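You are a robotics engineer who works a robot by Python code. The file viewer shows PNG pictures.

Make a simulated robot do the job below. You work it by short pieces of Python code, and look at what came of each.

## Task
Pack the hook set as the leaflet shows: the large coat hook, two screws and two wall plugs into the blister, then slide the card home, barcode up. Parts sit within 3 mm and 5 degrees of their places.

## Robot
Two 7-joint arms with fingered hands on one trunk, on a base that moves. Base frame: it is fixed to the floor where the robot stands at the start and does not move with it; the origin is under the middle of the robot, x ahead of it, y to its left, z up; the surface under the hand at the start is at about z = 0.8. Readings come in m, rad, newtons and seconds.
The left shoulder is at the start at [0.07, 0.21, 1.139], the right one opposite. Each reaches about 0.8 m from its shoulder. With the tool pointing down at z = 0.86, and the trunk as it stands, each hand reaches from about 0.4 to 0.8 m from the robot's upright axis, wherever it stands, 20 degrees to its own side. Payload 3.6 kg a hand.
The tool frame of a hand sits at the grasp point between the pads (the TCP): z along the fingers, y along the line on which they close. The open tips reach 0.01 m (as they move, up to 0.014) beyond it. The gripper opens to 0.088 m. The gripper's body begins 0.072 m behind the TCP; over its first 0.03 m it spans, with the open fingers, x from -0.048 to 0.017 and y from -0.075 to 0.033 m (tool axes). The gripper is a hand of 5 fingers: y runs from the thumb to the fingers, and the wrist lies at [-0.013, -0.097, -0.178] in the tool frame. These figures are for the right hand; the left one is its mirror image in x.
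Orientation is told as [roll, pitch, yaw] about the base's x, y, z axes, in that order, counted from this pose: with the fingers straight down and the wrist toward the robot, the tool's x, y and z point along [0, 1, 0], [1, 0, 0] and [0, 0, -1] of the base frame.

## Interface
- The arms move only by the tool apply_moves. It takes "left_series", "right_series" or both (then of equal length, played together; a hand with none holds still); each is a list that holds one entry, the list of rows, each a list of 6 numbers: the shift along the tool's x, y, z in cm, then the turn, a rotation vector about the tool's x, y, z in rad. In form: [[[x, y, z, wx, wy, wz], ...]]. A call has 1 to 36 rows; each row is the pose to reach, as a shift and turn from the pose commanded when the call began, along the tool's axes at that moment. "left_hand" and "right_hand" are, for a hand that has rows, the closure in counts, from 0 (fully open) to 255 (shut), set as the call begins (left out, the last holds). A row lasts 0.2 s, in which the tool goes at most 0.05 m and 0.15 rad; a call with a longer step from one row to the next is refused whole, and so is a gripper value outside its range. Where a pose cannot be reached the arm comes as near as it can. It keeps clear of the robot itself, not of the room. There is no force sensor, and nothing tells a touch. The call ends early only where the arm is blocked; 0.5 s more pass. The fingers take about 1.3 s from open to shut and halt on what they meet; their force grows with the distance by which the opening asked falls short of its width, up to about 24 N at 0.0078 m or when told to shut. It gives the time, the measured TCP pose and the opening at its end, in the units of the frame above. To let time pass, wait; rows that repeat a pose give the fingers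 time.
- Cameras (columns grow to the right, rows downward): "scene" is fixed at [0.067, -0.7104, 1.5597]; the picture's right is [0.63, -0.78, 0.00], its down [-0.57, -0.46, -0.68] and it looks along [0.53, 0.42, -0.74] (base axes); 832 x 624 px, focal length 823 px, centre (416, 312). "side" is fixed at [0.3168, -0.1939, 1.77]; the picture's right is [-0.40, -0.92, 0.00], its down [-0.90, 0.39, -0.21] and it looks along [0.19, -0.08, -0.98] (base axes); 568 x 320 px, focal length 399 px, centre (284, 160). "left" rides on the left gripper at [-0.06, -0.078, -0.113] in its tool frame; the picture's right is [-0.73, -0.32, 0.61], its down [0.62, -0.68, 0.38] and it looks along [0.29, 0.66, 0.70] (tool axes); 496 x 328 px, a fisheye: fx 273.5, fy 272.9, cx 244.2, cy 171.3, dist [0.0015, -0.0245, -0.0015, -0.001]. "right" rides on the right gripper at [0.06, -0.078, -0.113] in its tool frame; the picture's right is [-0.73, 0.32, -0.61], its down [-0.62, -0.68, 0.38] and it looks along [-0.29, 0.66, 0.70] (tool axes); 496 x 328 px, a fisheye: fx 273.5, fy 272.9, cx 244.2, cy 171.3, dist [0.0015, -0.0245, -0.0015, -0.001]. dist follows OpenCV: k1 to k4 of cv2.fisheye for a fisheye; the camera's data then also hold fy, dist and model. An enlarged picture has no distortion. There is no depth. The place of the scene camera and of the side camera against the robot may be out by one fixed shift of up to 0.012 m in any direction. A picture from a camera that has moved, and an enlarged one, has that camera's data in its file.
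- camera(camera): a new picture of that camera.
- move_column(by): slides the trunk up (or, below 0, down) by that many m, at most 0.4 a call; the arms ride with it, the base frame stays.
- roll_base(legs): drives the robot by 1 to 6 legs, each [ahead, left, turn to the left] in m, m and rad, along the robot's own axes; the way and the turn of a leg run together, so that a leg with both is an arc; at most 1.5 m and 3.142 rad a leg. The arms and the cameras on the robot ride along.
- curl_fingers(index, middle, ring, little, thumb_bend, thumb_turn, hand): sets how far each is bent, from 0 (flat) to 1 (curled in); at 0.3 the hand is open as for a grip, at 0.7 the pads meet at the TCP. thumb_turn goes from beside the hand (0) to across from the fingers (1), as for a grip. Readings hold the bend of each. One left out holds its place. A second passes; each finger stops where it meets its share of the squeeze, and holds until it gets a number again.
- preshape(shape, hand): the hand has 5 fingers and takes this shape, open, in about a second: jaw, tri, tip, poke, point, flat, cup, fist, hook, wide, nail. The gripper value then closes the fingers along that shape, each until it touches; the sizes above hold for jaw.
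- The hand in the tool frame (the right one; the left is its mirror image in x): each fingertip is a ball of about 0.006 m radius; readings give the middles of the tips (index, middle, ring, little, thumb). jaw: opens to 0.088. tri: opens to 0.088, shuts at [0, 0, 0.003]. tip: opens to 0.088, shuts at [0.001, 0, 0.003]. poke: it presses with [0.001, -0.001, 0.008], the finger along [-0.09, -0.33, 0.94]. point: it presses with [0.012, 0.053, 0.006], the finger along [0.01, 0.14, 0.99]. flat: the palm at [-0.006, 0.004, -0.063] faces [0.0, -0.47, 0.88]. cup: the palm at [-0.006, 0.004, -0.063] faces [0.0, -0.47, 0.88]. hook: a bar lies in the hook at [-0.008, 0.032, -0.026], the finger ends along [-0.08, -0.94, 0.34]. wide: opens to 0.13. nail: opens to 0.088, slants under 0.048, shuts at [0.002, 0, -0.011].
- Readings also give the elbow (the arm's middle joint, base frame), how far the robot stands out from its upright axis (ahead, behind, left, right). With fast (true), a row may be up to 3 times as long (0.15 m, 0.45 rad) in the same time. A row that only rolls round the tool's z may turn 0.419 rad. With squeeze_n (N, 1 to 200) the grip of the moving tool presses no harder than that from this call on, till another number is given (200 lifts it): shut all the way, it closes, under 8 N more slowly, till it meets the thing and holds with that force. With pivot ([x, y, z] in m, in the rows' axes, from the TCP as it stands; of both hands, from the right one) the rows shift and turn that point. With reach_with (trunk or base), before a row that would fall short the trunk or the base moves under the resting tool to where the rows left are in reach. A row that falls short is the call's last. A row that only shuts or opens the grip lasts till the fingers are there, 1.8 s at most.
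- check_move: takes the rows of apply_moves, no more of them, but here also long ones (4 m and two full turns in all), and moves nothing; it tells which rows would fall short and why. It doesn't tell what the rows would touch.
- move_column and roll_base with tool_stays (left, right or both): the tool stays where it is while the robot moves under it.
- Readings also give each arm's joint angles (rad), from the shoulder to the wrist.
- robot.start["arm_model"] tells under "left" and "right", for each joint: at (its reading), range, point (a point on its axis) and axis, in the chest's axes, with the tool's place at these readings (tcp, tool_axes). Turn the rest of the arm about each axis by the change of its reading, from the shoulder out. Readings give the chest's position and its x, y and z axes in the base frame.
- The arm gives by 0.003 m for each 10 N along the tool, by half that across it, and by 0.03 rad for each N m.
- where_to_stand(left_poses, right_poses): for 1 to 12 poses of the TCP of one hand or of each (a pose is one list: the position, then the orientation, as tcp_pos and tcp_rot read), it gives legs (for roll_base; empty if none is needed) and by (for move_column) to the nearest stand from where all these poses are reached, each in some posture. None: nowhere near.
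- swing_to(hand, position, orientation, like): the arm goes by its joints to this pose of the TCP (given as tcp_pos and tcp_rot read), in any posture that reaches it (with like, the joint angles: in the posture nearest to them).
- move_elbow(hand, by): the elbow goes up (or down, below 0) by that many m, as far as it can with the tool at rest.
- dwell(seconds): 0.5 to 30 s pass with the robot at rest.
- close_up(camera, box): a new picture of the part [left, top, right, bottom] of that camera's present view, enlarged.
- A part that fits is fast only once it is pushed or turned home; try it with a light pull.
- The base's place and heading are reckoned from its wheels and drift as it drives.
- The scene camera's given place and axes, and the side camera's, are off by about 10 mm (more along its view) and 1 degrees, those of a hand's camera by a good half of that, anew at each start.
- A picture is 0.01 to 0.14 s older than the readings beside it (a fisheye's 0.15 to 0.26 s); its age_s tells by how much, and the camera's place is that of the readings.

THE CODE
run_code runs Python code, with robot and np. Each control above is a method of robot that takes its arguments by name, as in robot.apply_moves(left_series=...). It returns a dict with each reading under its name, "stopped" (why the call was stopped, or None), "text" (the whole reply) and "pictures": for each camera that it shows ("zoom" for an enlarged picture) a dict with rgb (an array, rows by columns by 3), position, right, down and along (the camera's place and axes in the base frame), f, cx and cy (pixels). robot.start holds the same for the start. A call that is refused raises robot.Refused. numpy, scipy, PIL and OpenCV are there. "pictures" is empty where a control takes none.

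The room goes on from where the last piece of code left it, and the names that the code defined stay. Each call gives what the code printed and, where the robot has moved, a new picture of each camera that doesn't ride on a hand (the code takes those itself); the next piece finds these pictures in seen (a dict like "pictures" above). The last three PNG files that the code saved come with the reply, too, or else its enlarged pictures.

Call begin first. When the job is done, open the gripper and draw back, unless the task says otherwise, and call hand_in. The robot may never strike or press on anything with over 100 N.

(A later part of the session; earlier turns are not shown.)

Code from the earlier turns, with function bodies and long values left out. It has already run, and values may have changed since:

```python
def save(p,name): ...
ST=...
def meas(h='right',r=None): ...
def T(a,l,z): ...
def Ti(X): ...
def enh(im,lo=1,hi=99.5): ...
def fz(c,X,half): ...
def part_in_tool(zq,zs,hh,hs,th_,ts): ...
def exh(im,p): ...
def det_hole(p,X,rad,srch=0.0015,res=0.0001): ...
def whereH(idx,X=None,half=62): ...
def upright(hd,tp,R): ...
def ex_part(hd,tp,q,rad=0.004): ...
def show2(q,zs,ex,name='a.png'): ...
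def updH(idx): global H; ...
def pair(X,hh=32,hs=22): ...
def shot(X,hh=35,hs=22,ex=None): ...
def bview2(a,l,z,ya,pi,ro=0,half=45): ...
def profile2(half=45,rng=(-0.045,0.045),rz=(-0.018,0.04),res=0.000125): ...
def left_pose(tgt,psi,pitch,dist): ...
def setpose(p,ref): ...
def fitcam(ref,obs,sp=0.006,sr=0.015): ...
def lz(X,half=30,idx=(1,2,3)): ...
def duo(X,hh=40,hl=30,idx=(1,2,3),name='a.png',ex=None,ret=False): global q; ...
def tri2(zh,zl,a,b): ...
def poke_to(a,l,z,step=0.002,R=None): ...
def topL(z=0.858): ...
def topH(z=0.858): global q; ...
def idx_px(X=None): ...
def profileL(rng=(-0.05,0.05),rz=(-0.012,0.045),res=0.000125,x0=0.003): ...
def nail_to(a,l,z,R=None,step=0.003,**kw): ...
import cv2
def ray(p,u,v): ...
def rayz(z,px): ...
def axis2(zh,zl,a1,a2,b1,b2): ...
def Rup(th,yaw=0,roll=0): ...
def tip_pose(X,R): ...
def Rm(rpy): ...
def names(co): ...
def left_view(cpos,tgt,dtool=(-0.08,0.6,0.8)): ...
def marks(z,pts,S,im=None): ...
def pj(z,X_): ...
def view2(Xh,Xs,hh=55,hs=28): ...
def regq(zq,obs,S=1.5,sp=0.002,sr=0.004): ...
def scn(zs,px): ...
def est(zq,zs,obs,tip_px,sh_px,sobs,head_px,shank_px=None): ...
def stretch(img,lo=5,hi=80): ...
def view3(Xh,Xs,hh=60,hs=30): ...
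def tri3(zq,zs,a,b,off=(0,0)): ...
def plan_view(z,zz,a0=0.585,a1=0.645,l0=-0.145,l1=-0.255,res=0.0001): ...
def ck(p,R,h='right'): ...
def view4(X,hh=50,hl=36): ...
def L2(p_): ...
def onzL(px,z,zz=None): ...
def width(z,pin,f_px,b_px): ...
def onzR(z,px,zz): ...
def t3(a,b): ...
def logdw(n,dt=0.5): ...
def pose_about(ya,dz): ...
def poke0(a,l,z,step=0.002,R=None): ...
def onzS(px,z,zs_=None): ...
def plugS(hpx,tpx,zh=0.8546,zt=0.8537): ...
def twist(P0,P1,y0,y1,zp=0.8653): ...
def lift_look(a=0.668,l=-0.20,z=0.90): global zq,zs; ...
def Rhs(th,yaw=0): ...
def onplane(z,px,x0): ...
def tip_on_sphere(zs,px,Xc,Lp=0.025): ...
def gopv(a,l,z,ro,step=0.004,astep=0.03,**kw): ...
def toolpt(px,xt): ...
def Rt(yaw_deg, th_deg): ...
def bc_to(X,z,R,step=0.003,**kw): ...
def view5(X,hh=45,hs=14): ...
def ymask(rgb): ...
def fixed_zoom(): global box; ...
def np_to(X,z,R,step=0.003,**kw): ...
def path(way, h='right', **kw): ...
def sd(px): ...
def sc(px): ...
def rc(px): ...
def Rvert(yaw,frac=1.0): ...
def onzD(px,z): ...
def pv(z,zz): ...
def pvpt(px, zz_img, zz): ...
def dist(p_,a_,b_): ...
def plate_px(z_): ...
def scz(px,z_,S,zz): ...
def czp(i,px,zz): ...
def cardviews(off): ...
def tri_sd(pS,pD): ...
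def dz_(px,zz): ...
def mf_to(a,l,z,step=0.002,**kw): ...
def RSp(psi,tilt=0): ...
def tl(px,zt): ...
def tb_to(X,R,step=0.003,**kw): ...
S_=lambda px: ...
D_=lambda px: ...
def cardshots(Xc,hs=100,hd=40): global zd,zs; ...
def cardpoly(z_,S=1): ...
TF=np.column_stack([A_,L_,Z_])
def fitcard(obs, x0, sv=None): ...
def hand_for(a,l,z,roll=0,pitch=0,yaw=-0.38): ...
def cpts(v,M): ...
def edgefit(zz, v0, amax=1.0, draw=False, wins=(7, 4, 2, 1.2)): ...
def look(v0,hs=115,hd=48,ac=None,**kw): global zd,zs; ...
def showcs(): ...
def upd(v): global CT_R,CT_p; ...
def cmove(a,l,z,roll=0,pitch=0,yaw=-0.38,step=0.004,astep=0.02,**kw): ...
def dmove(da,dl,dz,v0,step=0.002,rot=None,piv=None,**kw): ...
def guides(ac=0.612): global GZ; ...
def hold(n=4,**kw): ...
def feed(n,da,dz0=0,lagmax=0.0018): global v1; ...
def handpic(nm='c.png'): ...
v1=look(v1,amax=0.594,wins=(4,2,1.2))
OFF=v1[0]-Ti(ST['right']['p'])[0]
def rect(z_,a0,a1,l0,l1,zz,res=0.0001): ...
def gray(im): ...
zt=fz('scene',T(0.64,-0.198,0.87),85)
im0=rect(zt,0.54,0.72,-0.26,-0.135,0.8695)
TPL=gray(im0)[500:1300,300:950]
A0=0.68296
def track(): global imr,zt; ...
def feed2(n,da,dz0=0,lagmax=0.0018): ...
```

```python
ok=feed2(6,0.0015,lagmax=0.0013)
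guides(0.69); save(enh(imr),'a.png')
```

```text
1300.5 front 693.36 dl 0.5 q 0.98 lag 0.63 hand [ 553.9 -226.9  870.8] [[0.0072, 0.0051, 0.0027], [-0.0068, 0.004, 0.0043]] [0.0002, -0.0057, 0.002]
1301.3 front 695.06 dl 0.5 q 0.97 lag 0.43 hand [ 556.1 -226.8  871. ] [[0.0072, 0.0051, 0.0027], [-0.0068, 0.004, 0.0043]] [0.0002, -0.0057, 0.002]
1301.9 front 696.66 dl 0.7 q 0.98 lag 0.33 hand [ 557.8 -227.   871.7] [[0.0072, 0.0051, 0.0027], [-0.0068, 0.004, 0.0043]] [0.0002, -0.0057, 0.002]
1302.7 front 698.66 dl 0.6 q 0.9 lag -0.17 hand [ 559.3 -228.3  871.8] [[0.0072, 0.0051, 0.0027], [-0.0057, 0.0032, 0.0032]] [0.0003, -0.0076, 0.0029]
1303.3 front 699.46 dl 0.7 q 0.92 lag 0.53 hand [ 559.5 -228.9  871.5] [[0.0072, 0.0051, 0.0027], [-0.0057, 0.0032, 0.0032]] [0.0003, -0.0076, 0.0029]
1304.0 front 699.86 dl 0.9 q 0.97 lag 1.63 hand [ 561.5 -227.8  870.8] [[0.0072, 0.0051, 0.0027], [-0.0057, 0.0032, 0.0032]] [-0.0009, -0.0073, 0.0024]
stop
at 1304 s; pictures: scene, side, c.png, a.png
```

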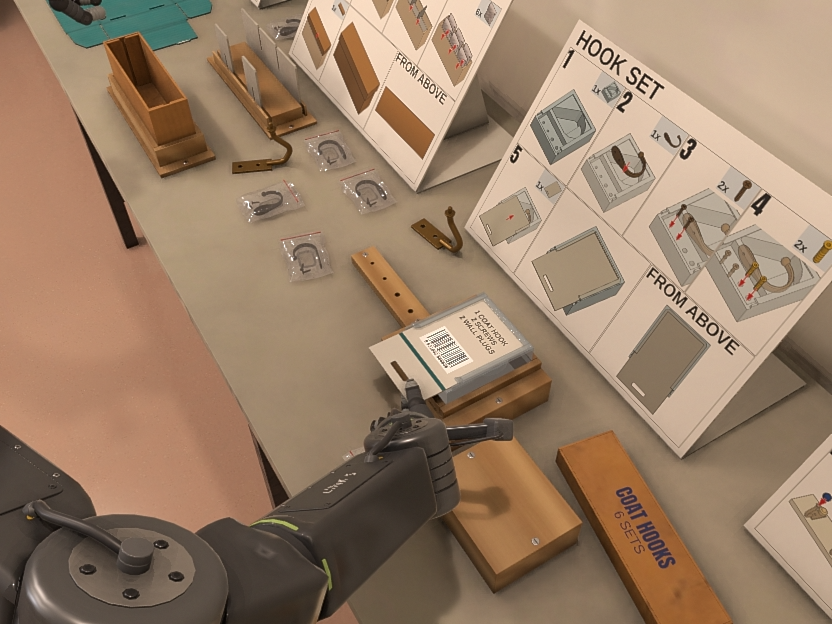

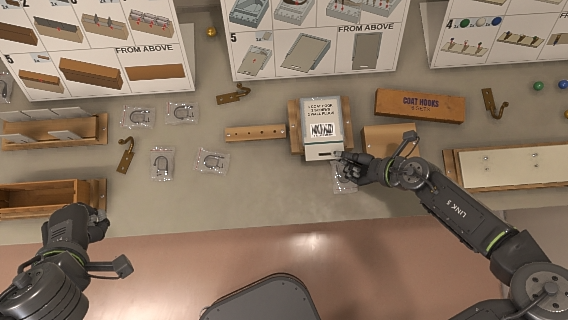

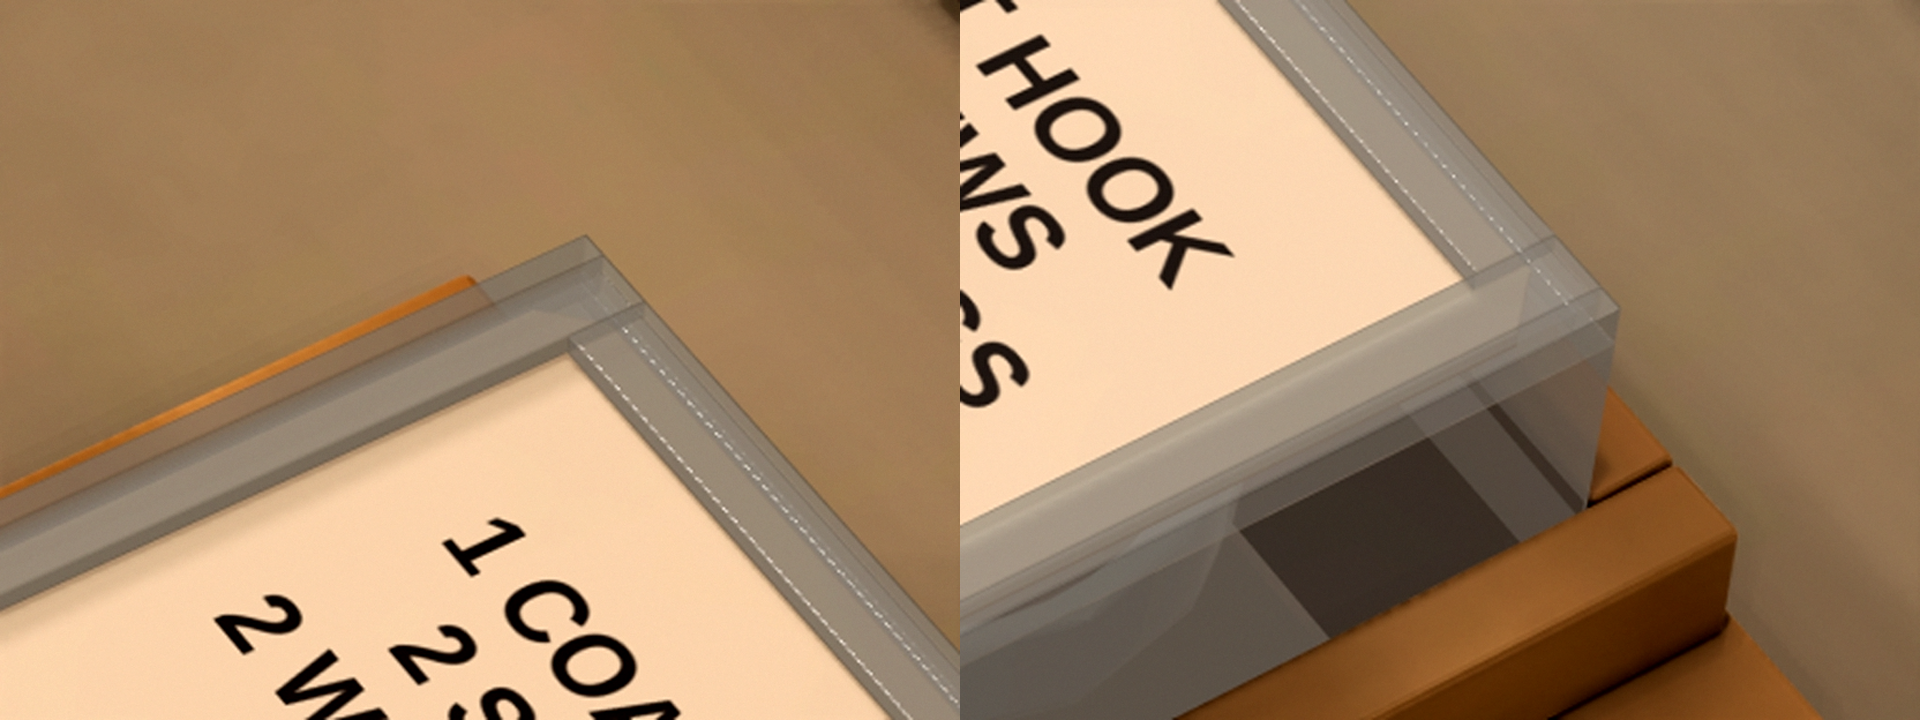

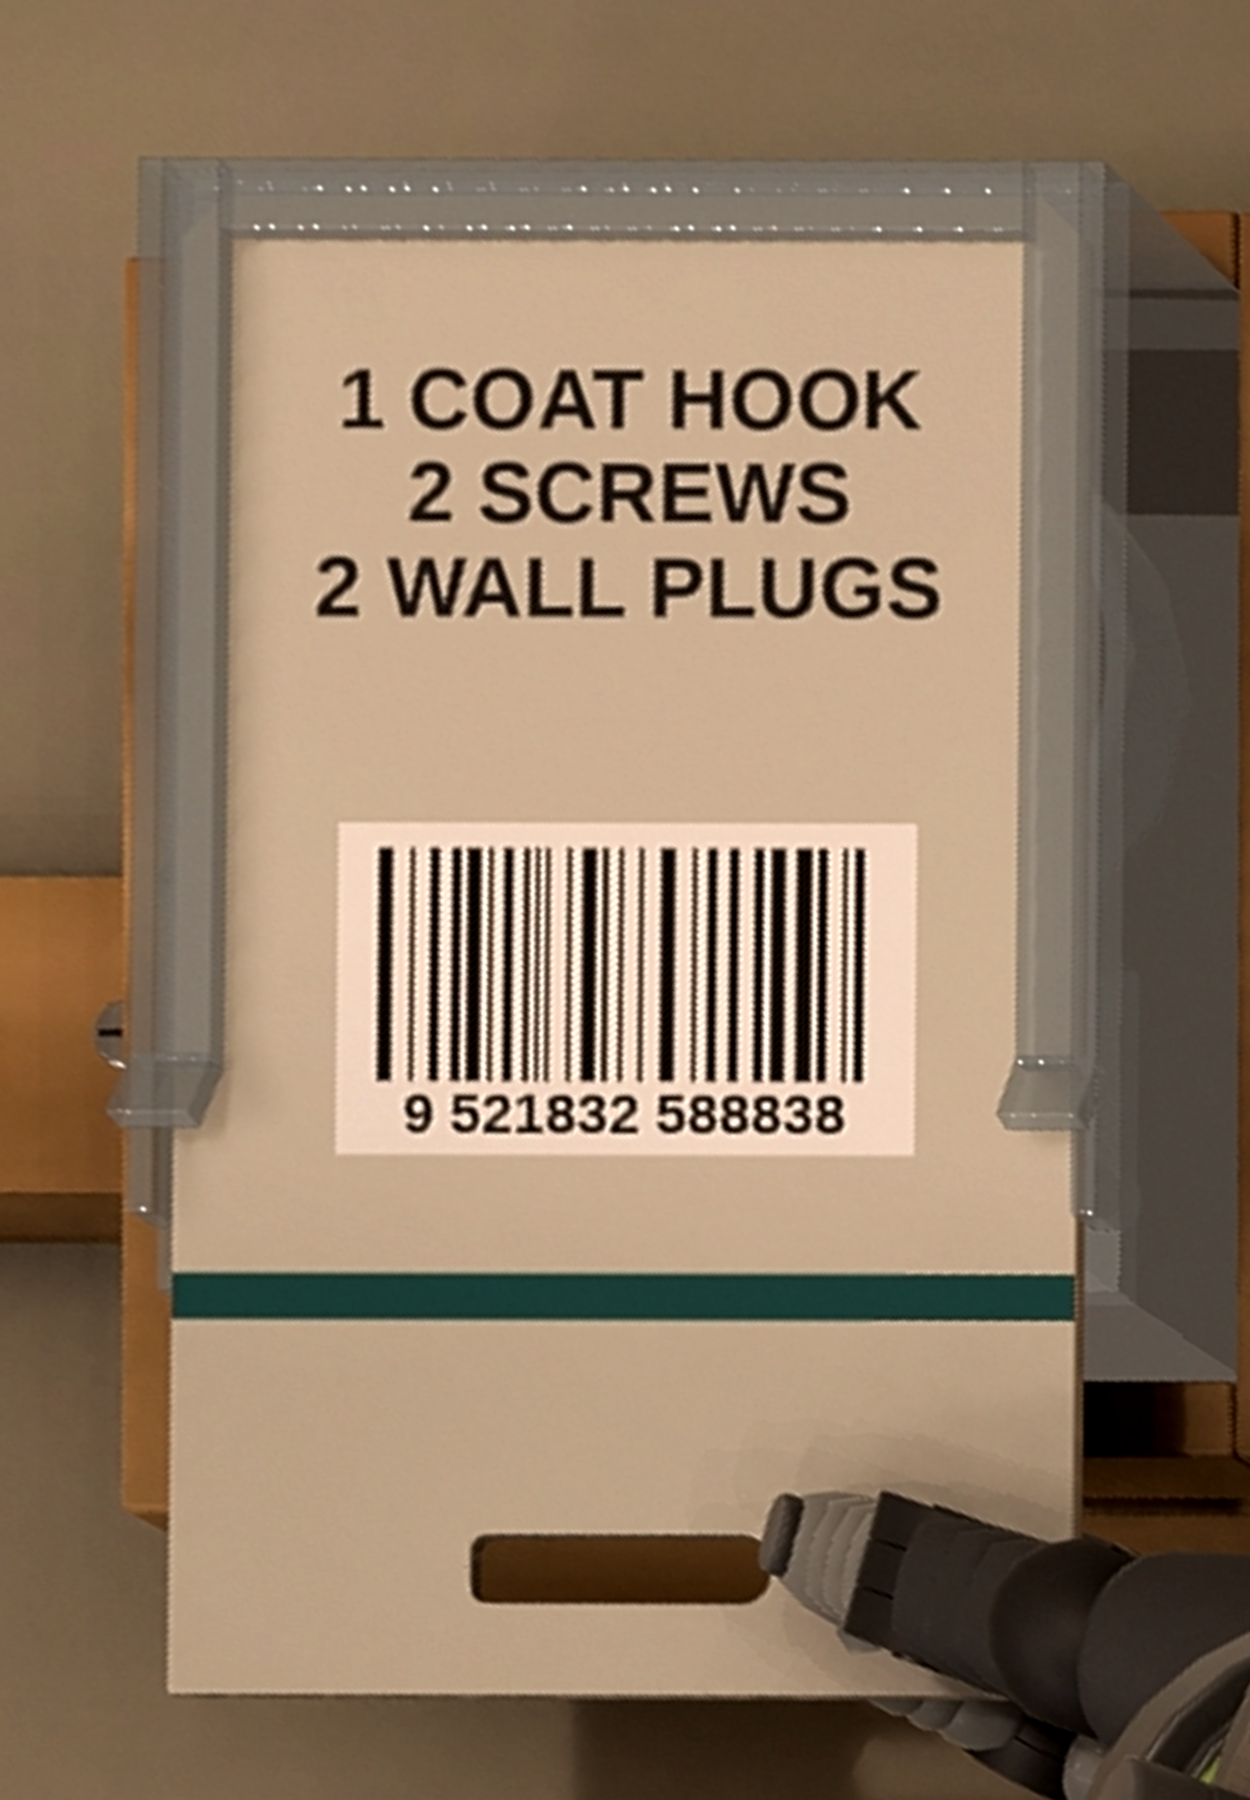

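```python
def farview(nm='c.png'):
    out=[]
    for l_ in(-0.160,-0.237):
        z_=fz('scene',T(0.697,l_,0.869),16); im=rect(z_,0.688,0.706,l_-0.012,l_+0.012,0.8695,res=0.000025).astype(float)
        lo,hi=np.percentile(im,2),np.percentile(im,70); out.append(np.clip((im-lo)/(hi-lo+25)*255,0,255).astype(np.uint8))
    return np.hstack(out)
f0=farview()
rr=path([(ST['right']['p']+TF@np.array([0.0,0,-0.001]),ST['right']['R'],0.001,0.02),(ST['right']['p']+TF@np.array([0.001,0,-0.0012]),ST['right']['R'],0.0005,0.02)])
a_,dl_,mx=track(); print(a_,dl_,mx,(Ti(ST['right']['p'])[0]+OFF-a_)*1e3,Ti(meas('right')[0]),rr['right_fingertips'])
f1=farview()
save(np.vstack([f0,f1]),'c.png'); save(enh(imr),'a.png')
```

```text
0.69936 0.0004 0.88962721824646 3.1323434818401052 [ 0.5616 -0.2271  0.8696] [[0.0072, 0.0051, 0.0027], [-0.0074, 0.0044, 0.0029], [-0.0213, -0.0039, -0.0551], [-0.0317, -0.0047, -0.0585], [-0.0008, -0.0057, 0.0014]]
at 1305 s; pictures: scene, side, c.png, a.png
```

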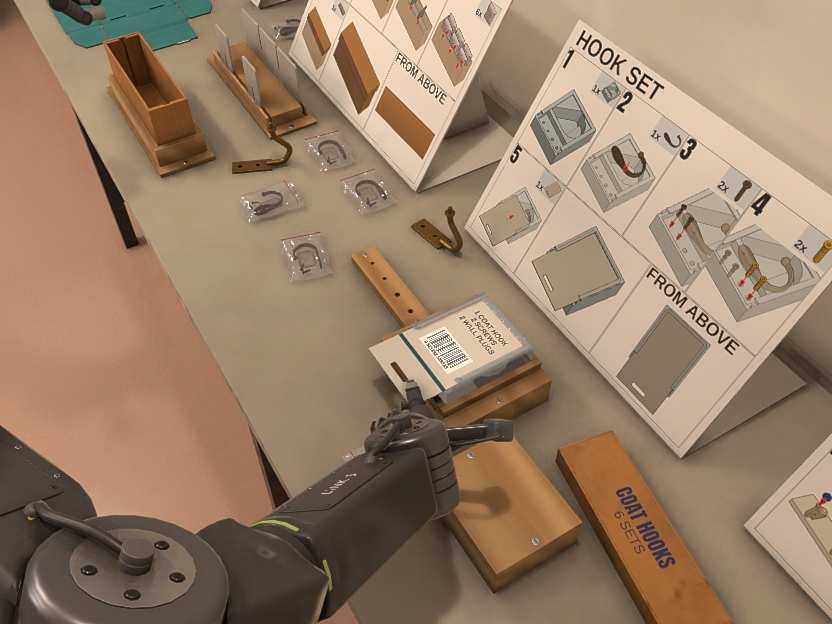

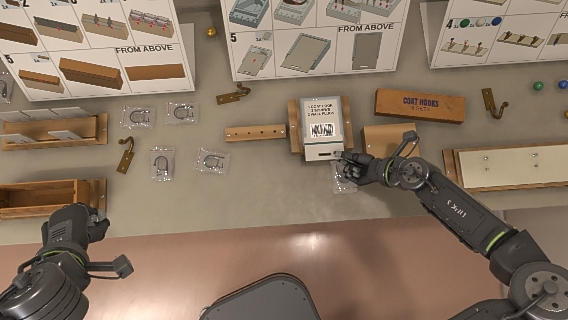

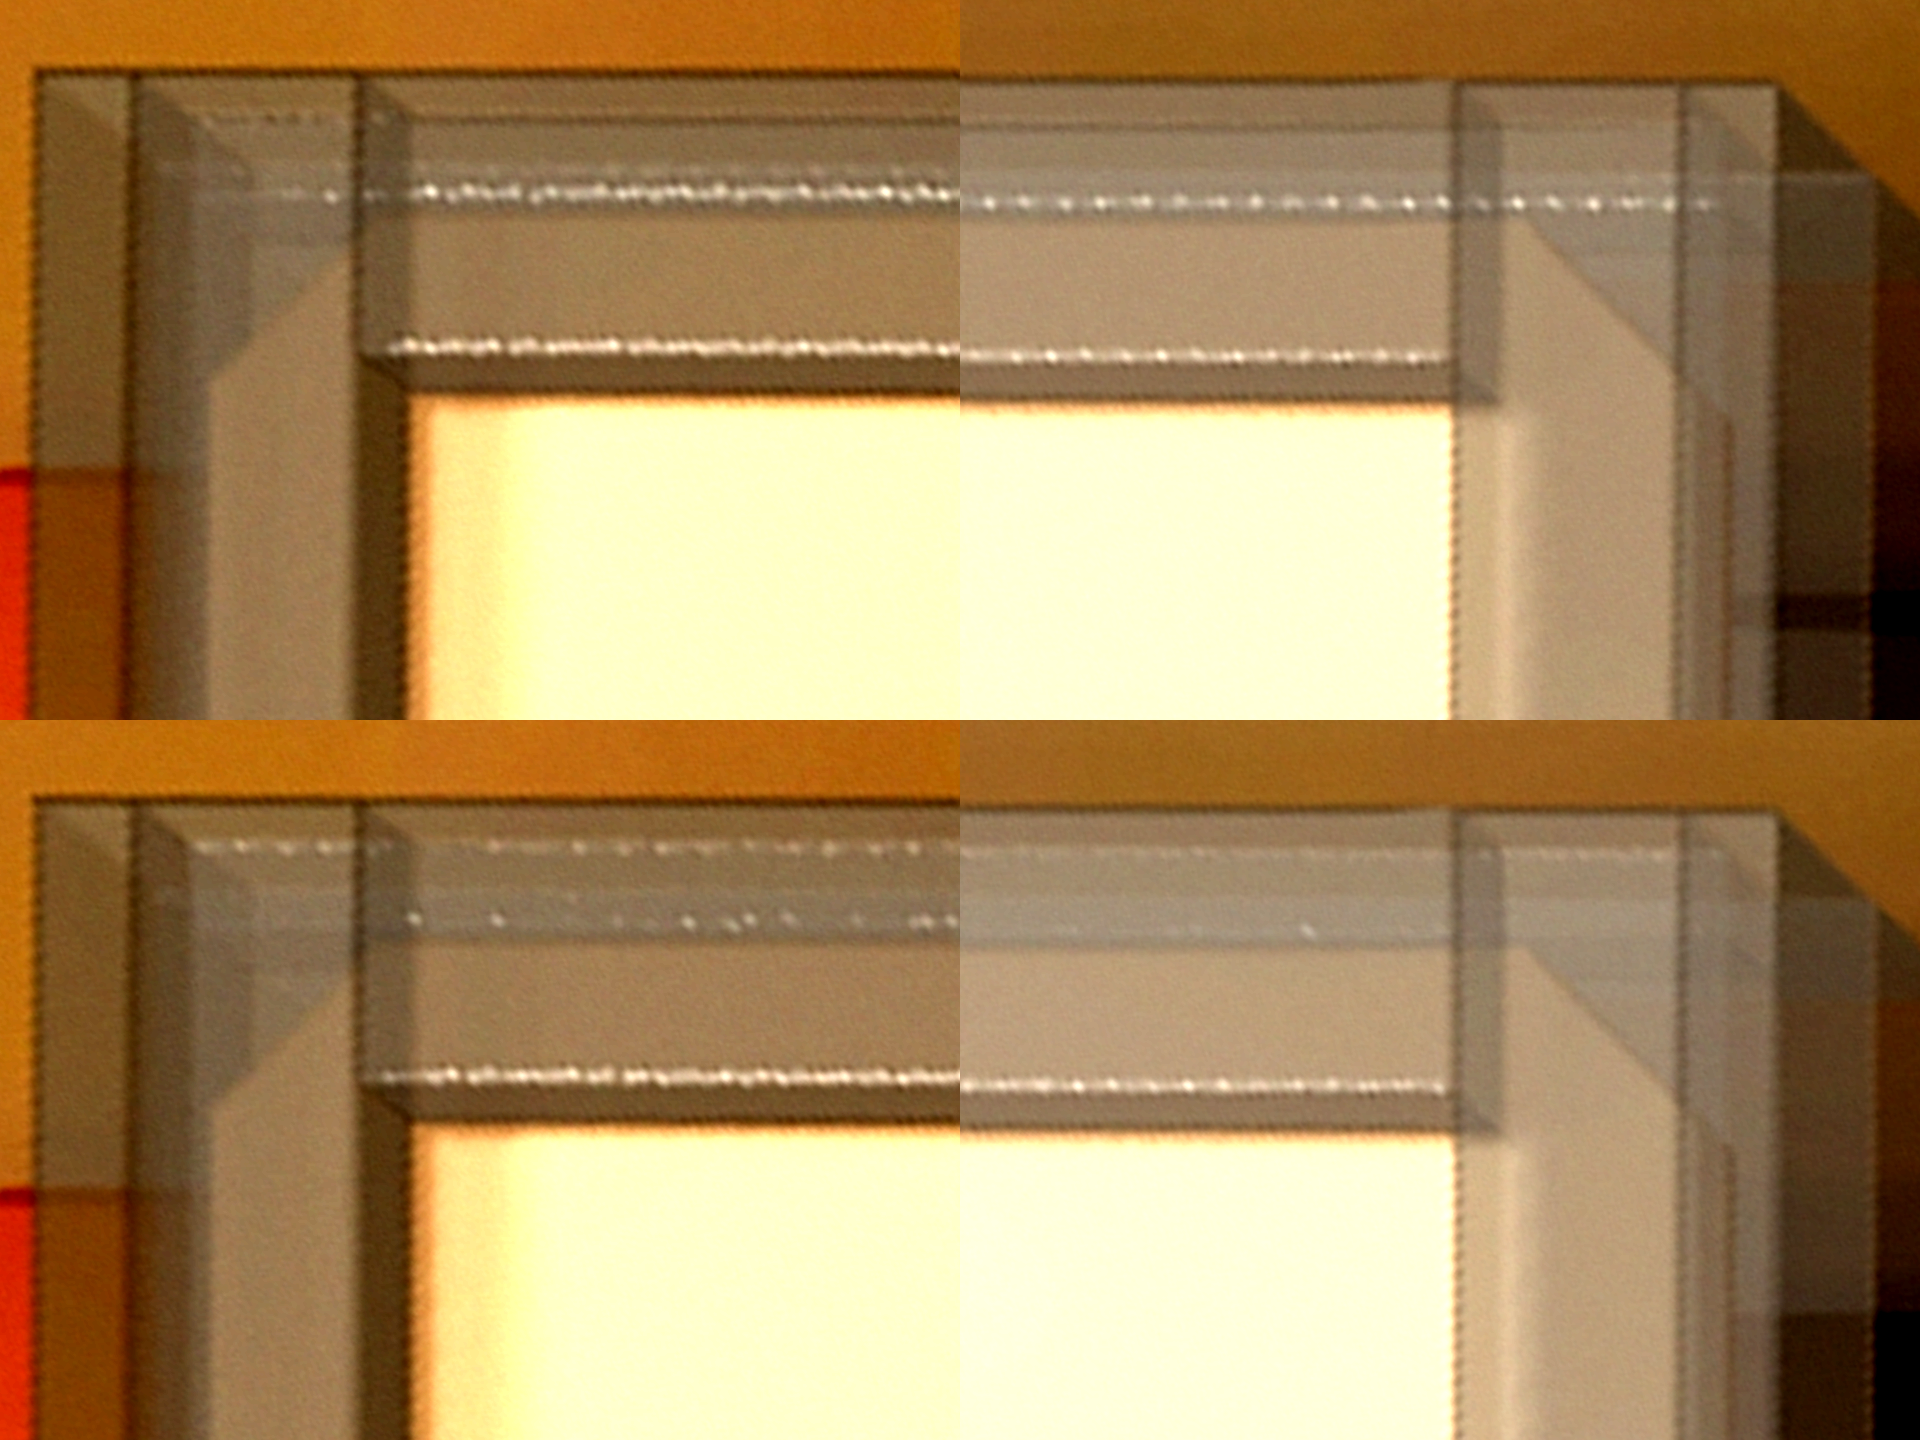

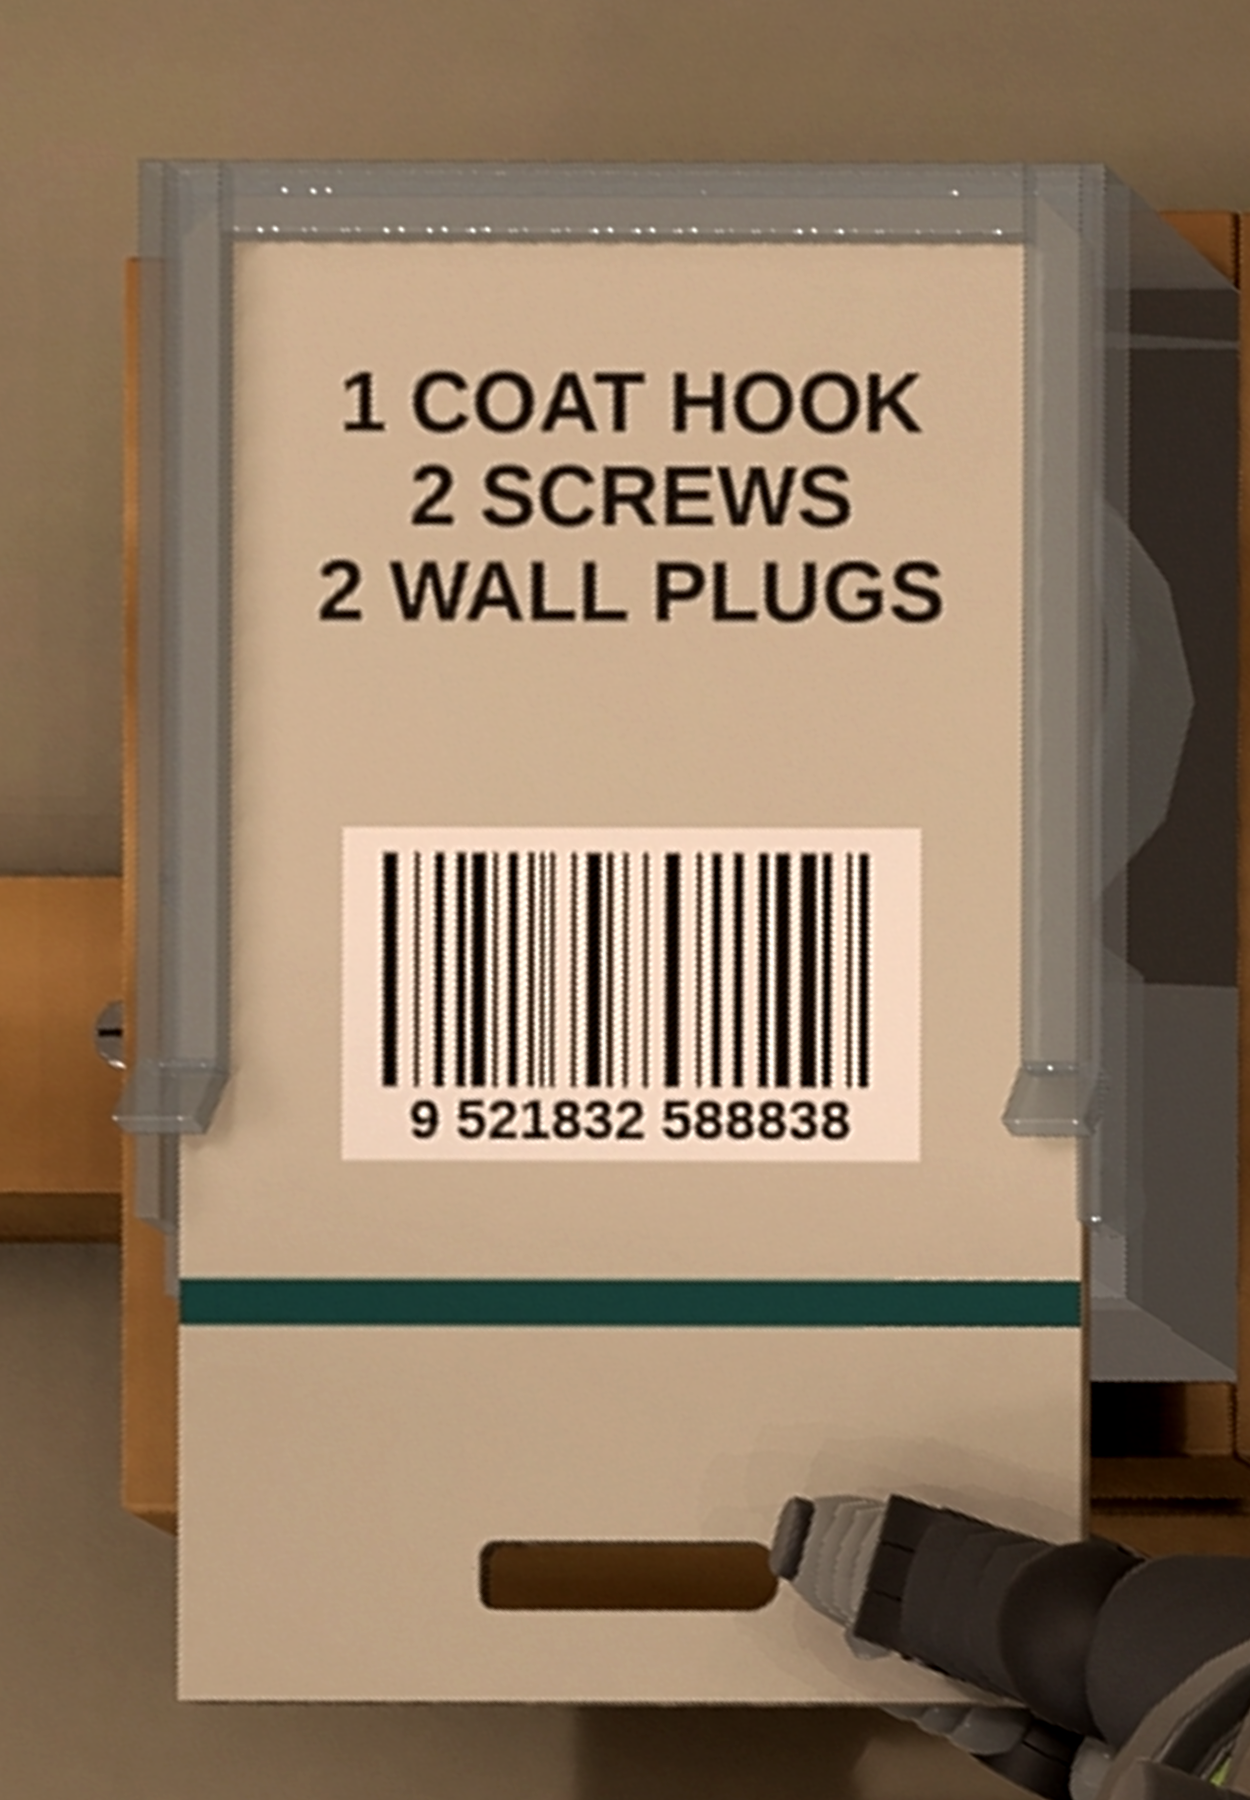

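```python
rr=path([(ST['right']['p']+TF@np.array([-0.003,0,0.0004]),ST['right']['R'],0.001,0.02)])
print(track(),Ti(ST['right']['p'])[0]+OFF)
f0=farview()
rr=path([(ST['right']['p']+TF@np.array([-0.0025,0,0.0]),ST['right']['R'],0.001,0.02)])
print(track(),Ti(ST['right']['p'])[0]+OFF)
f1=farview()
save(np.vstack([f0,f1]),'c.png'); save(enh(imr),'a.png')
```

```text
(0.69946, 0.0009000000000000001, 0.940201997756958) 0.69949234348184
(0.69776, 0.001, 0.9848781824111938) 0.69699234348184
at 1307 s; pictures: scene, side, c.png, a.png
```

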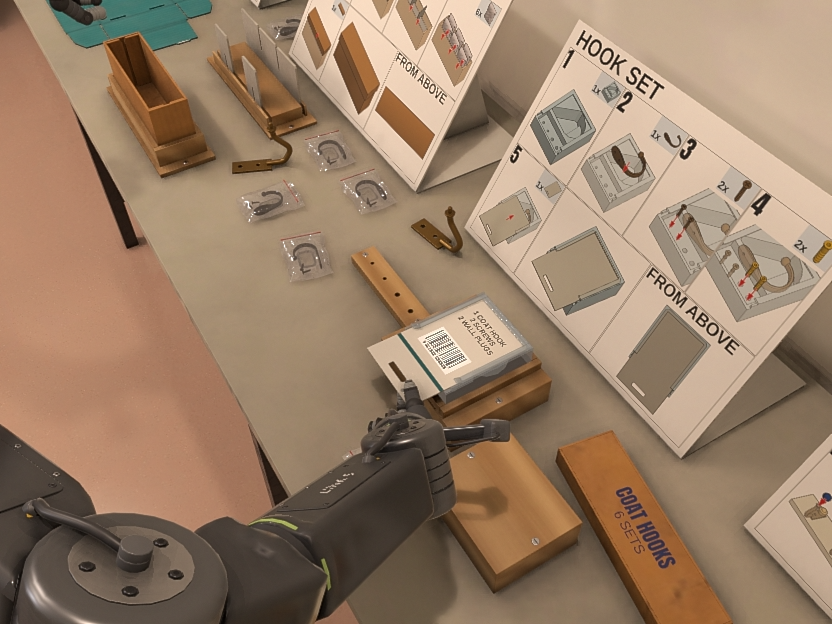

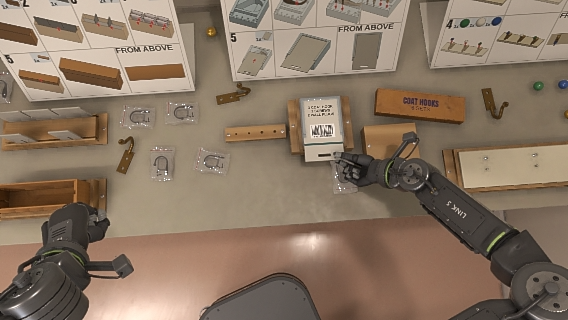

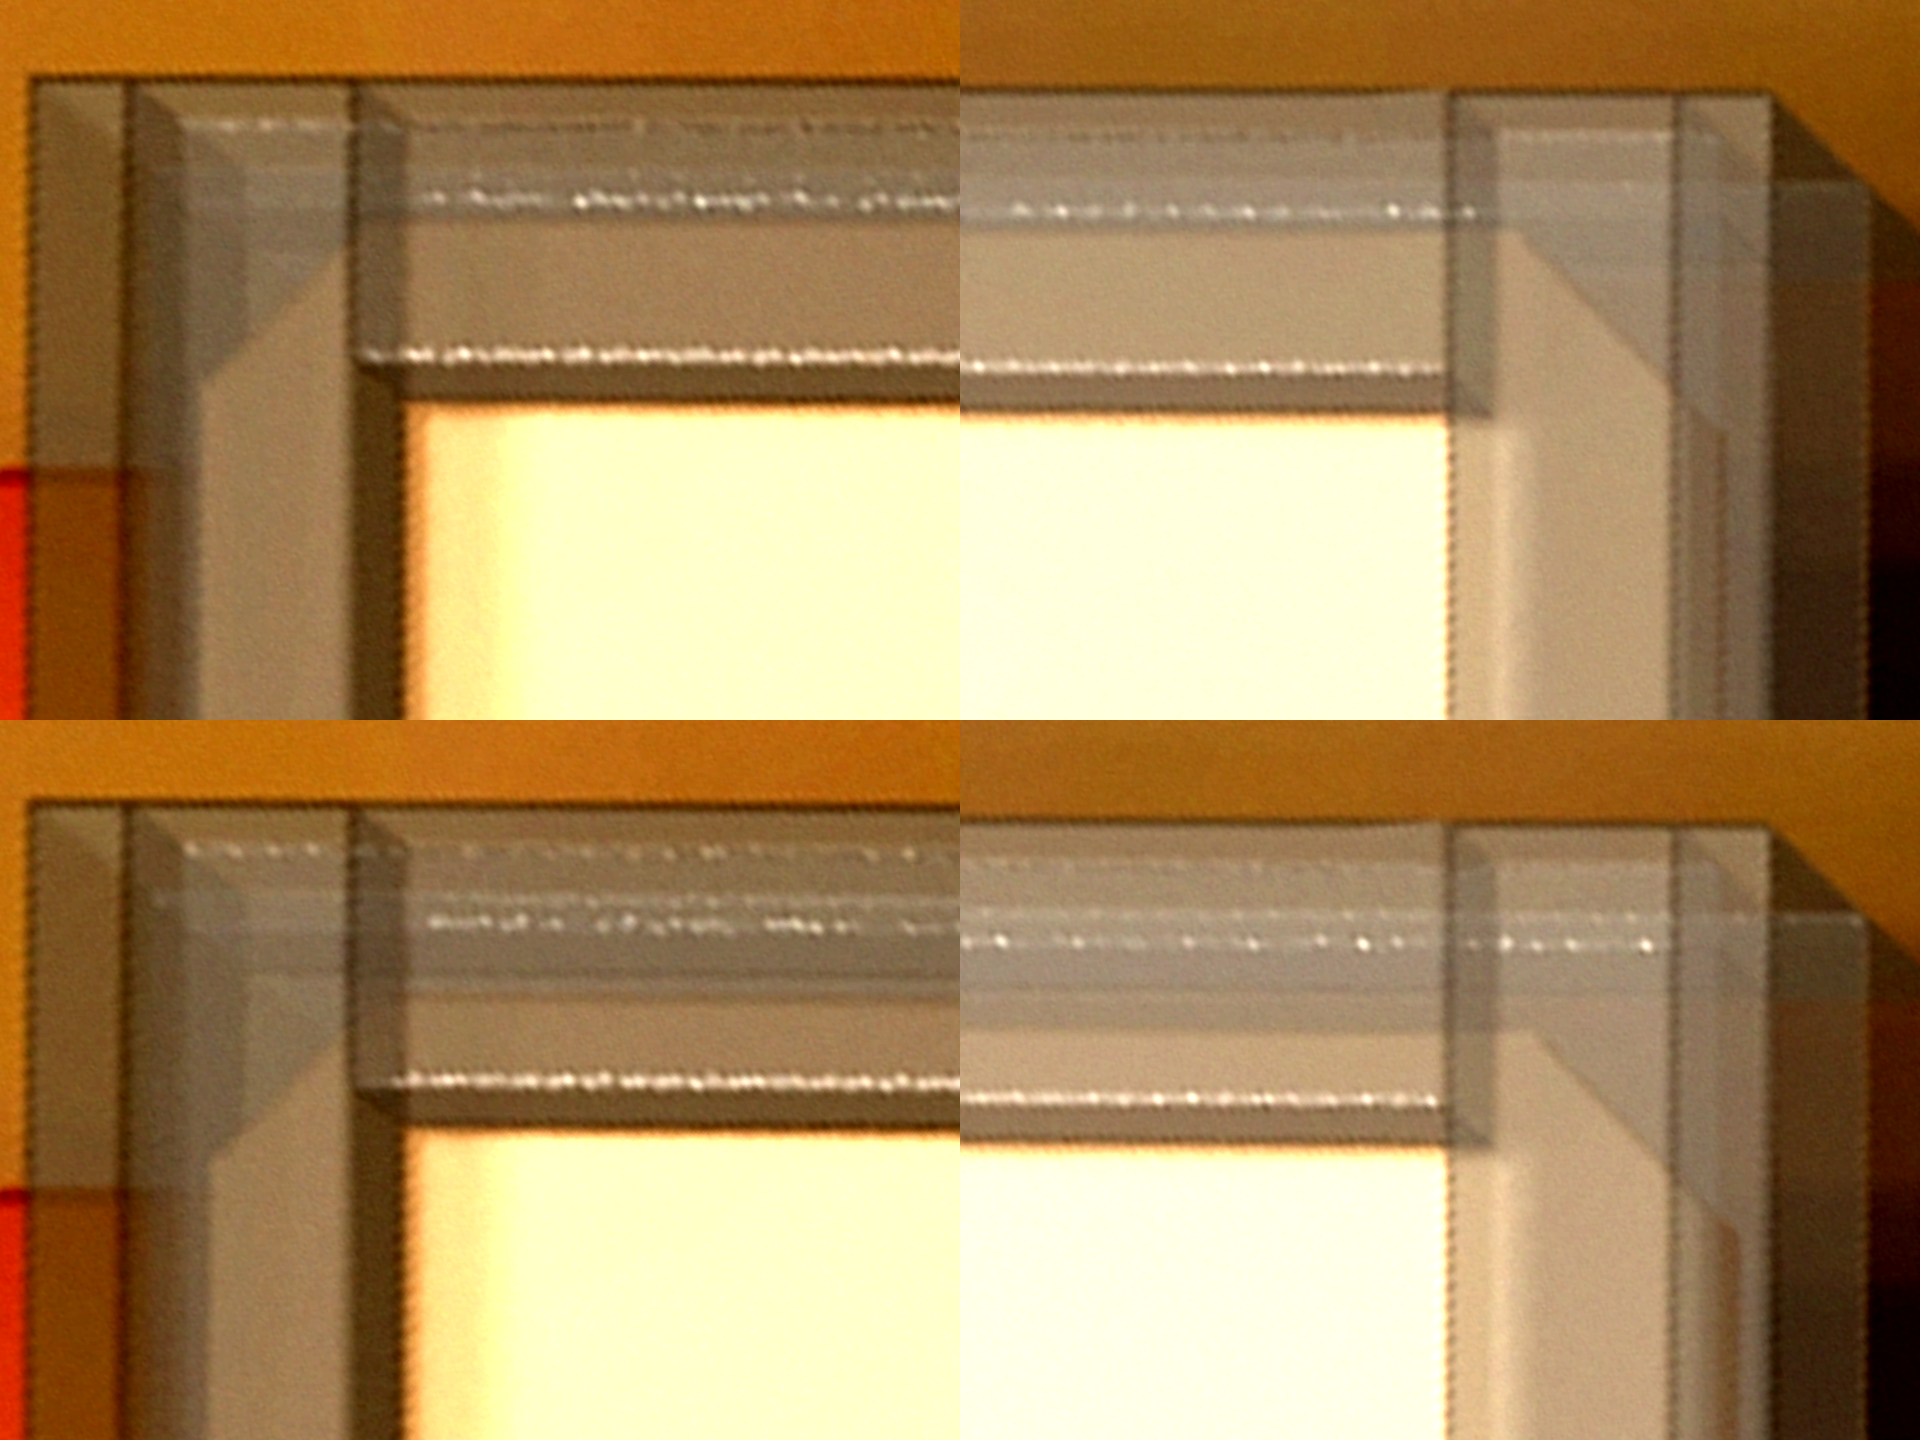

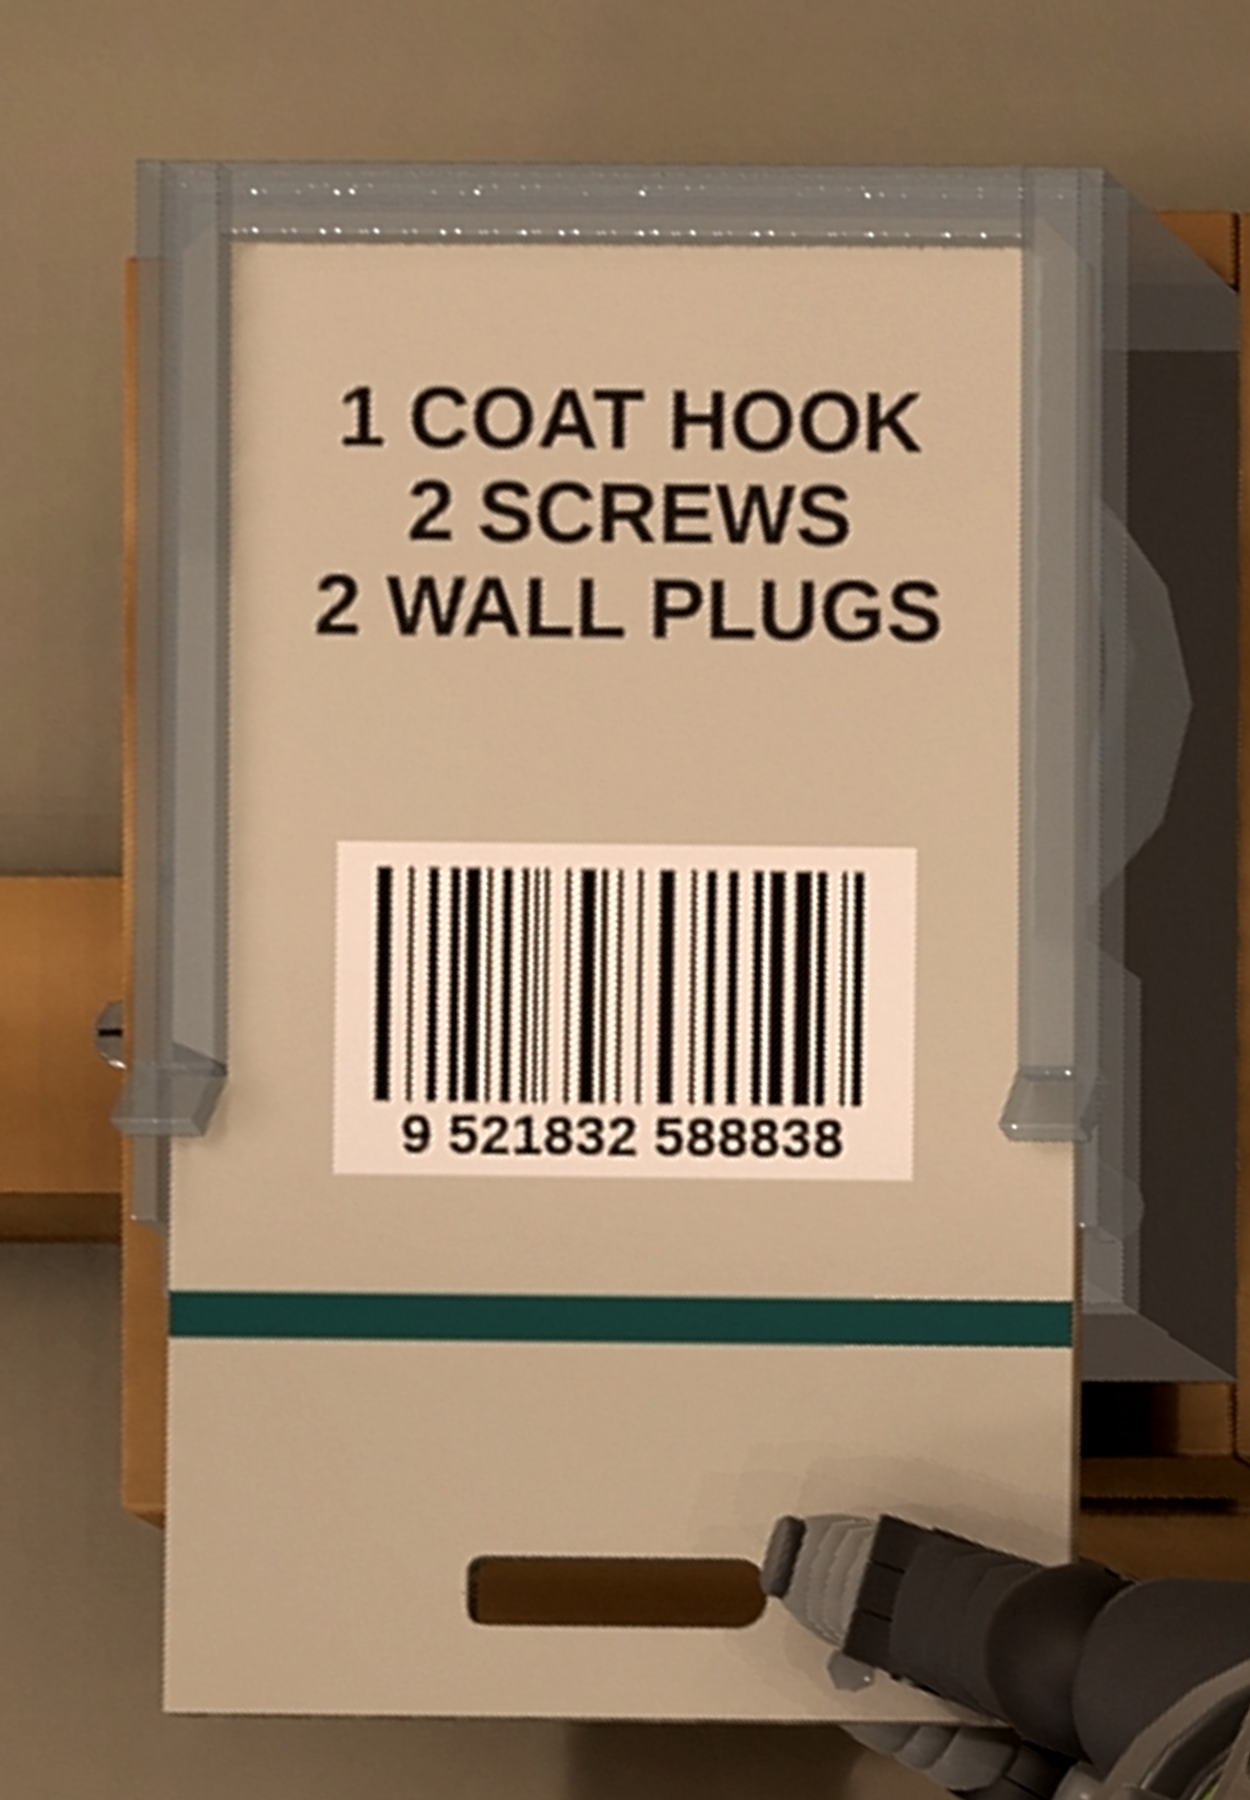

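```python
rr=path([(ST['right']['p']+TF@np.array([0.005,0,-0.0003]),ST['right']['R'],0.001,0.02)])
print(track(),Ti(ST['right']['p'])[0]+OFF)
f0=farview()
hold(6,right_hand=215)
print(track())
f1=farview()
save(np.vstack([f0,f1]),'c.png'); save(enh(imr),'a.png'); handpic('b.png')
```

```text
(0.69956, 0.0008, 0.8879280090332031) 0.70199234348184
1310.6 [[0.0064, 0.0125, 0.0029], [-0.0075, 0.0127, 0.0027]] [0.0003, -0.0134, 0.0029] 0.0137 [0.64, 0.64, 0.95, 0.96, 0.64, 1.0]
(0.69916, 0.0004, 0.8687418699264526)
at 1311 s; pictures: scene, side, c.png, a.png, b.png
```

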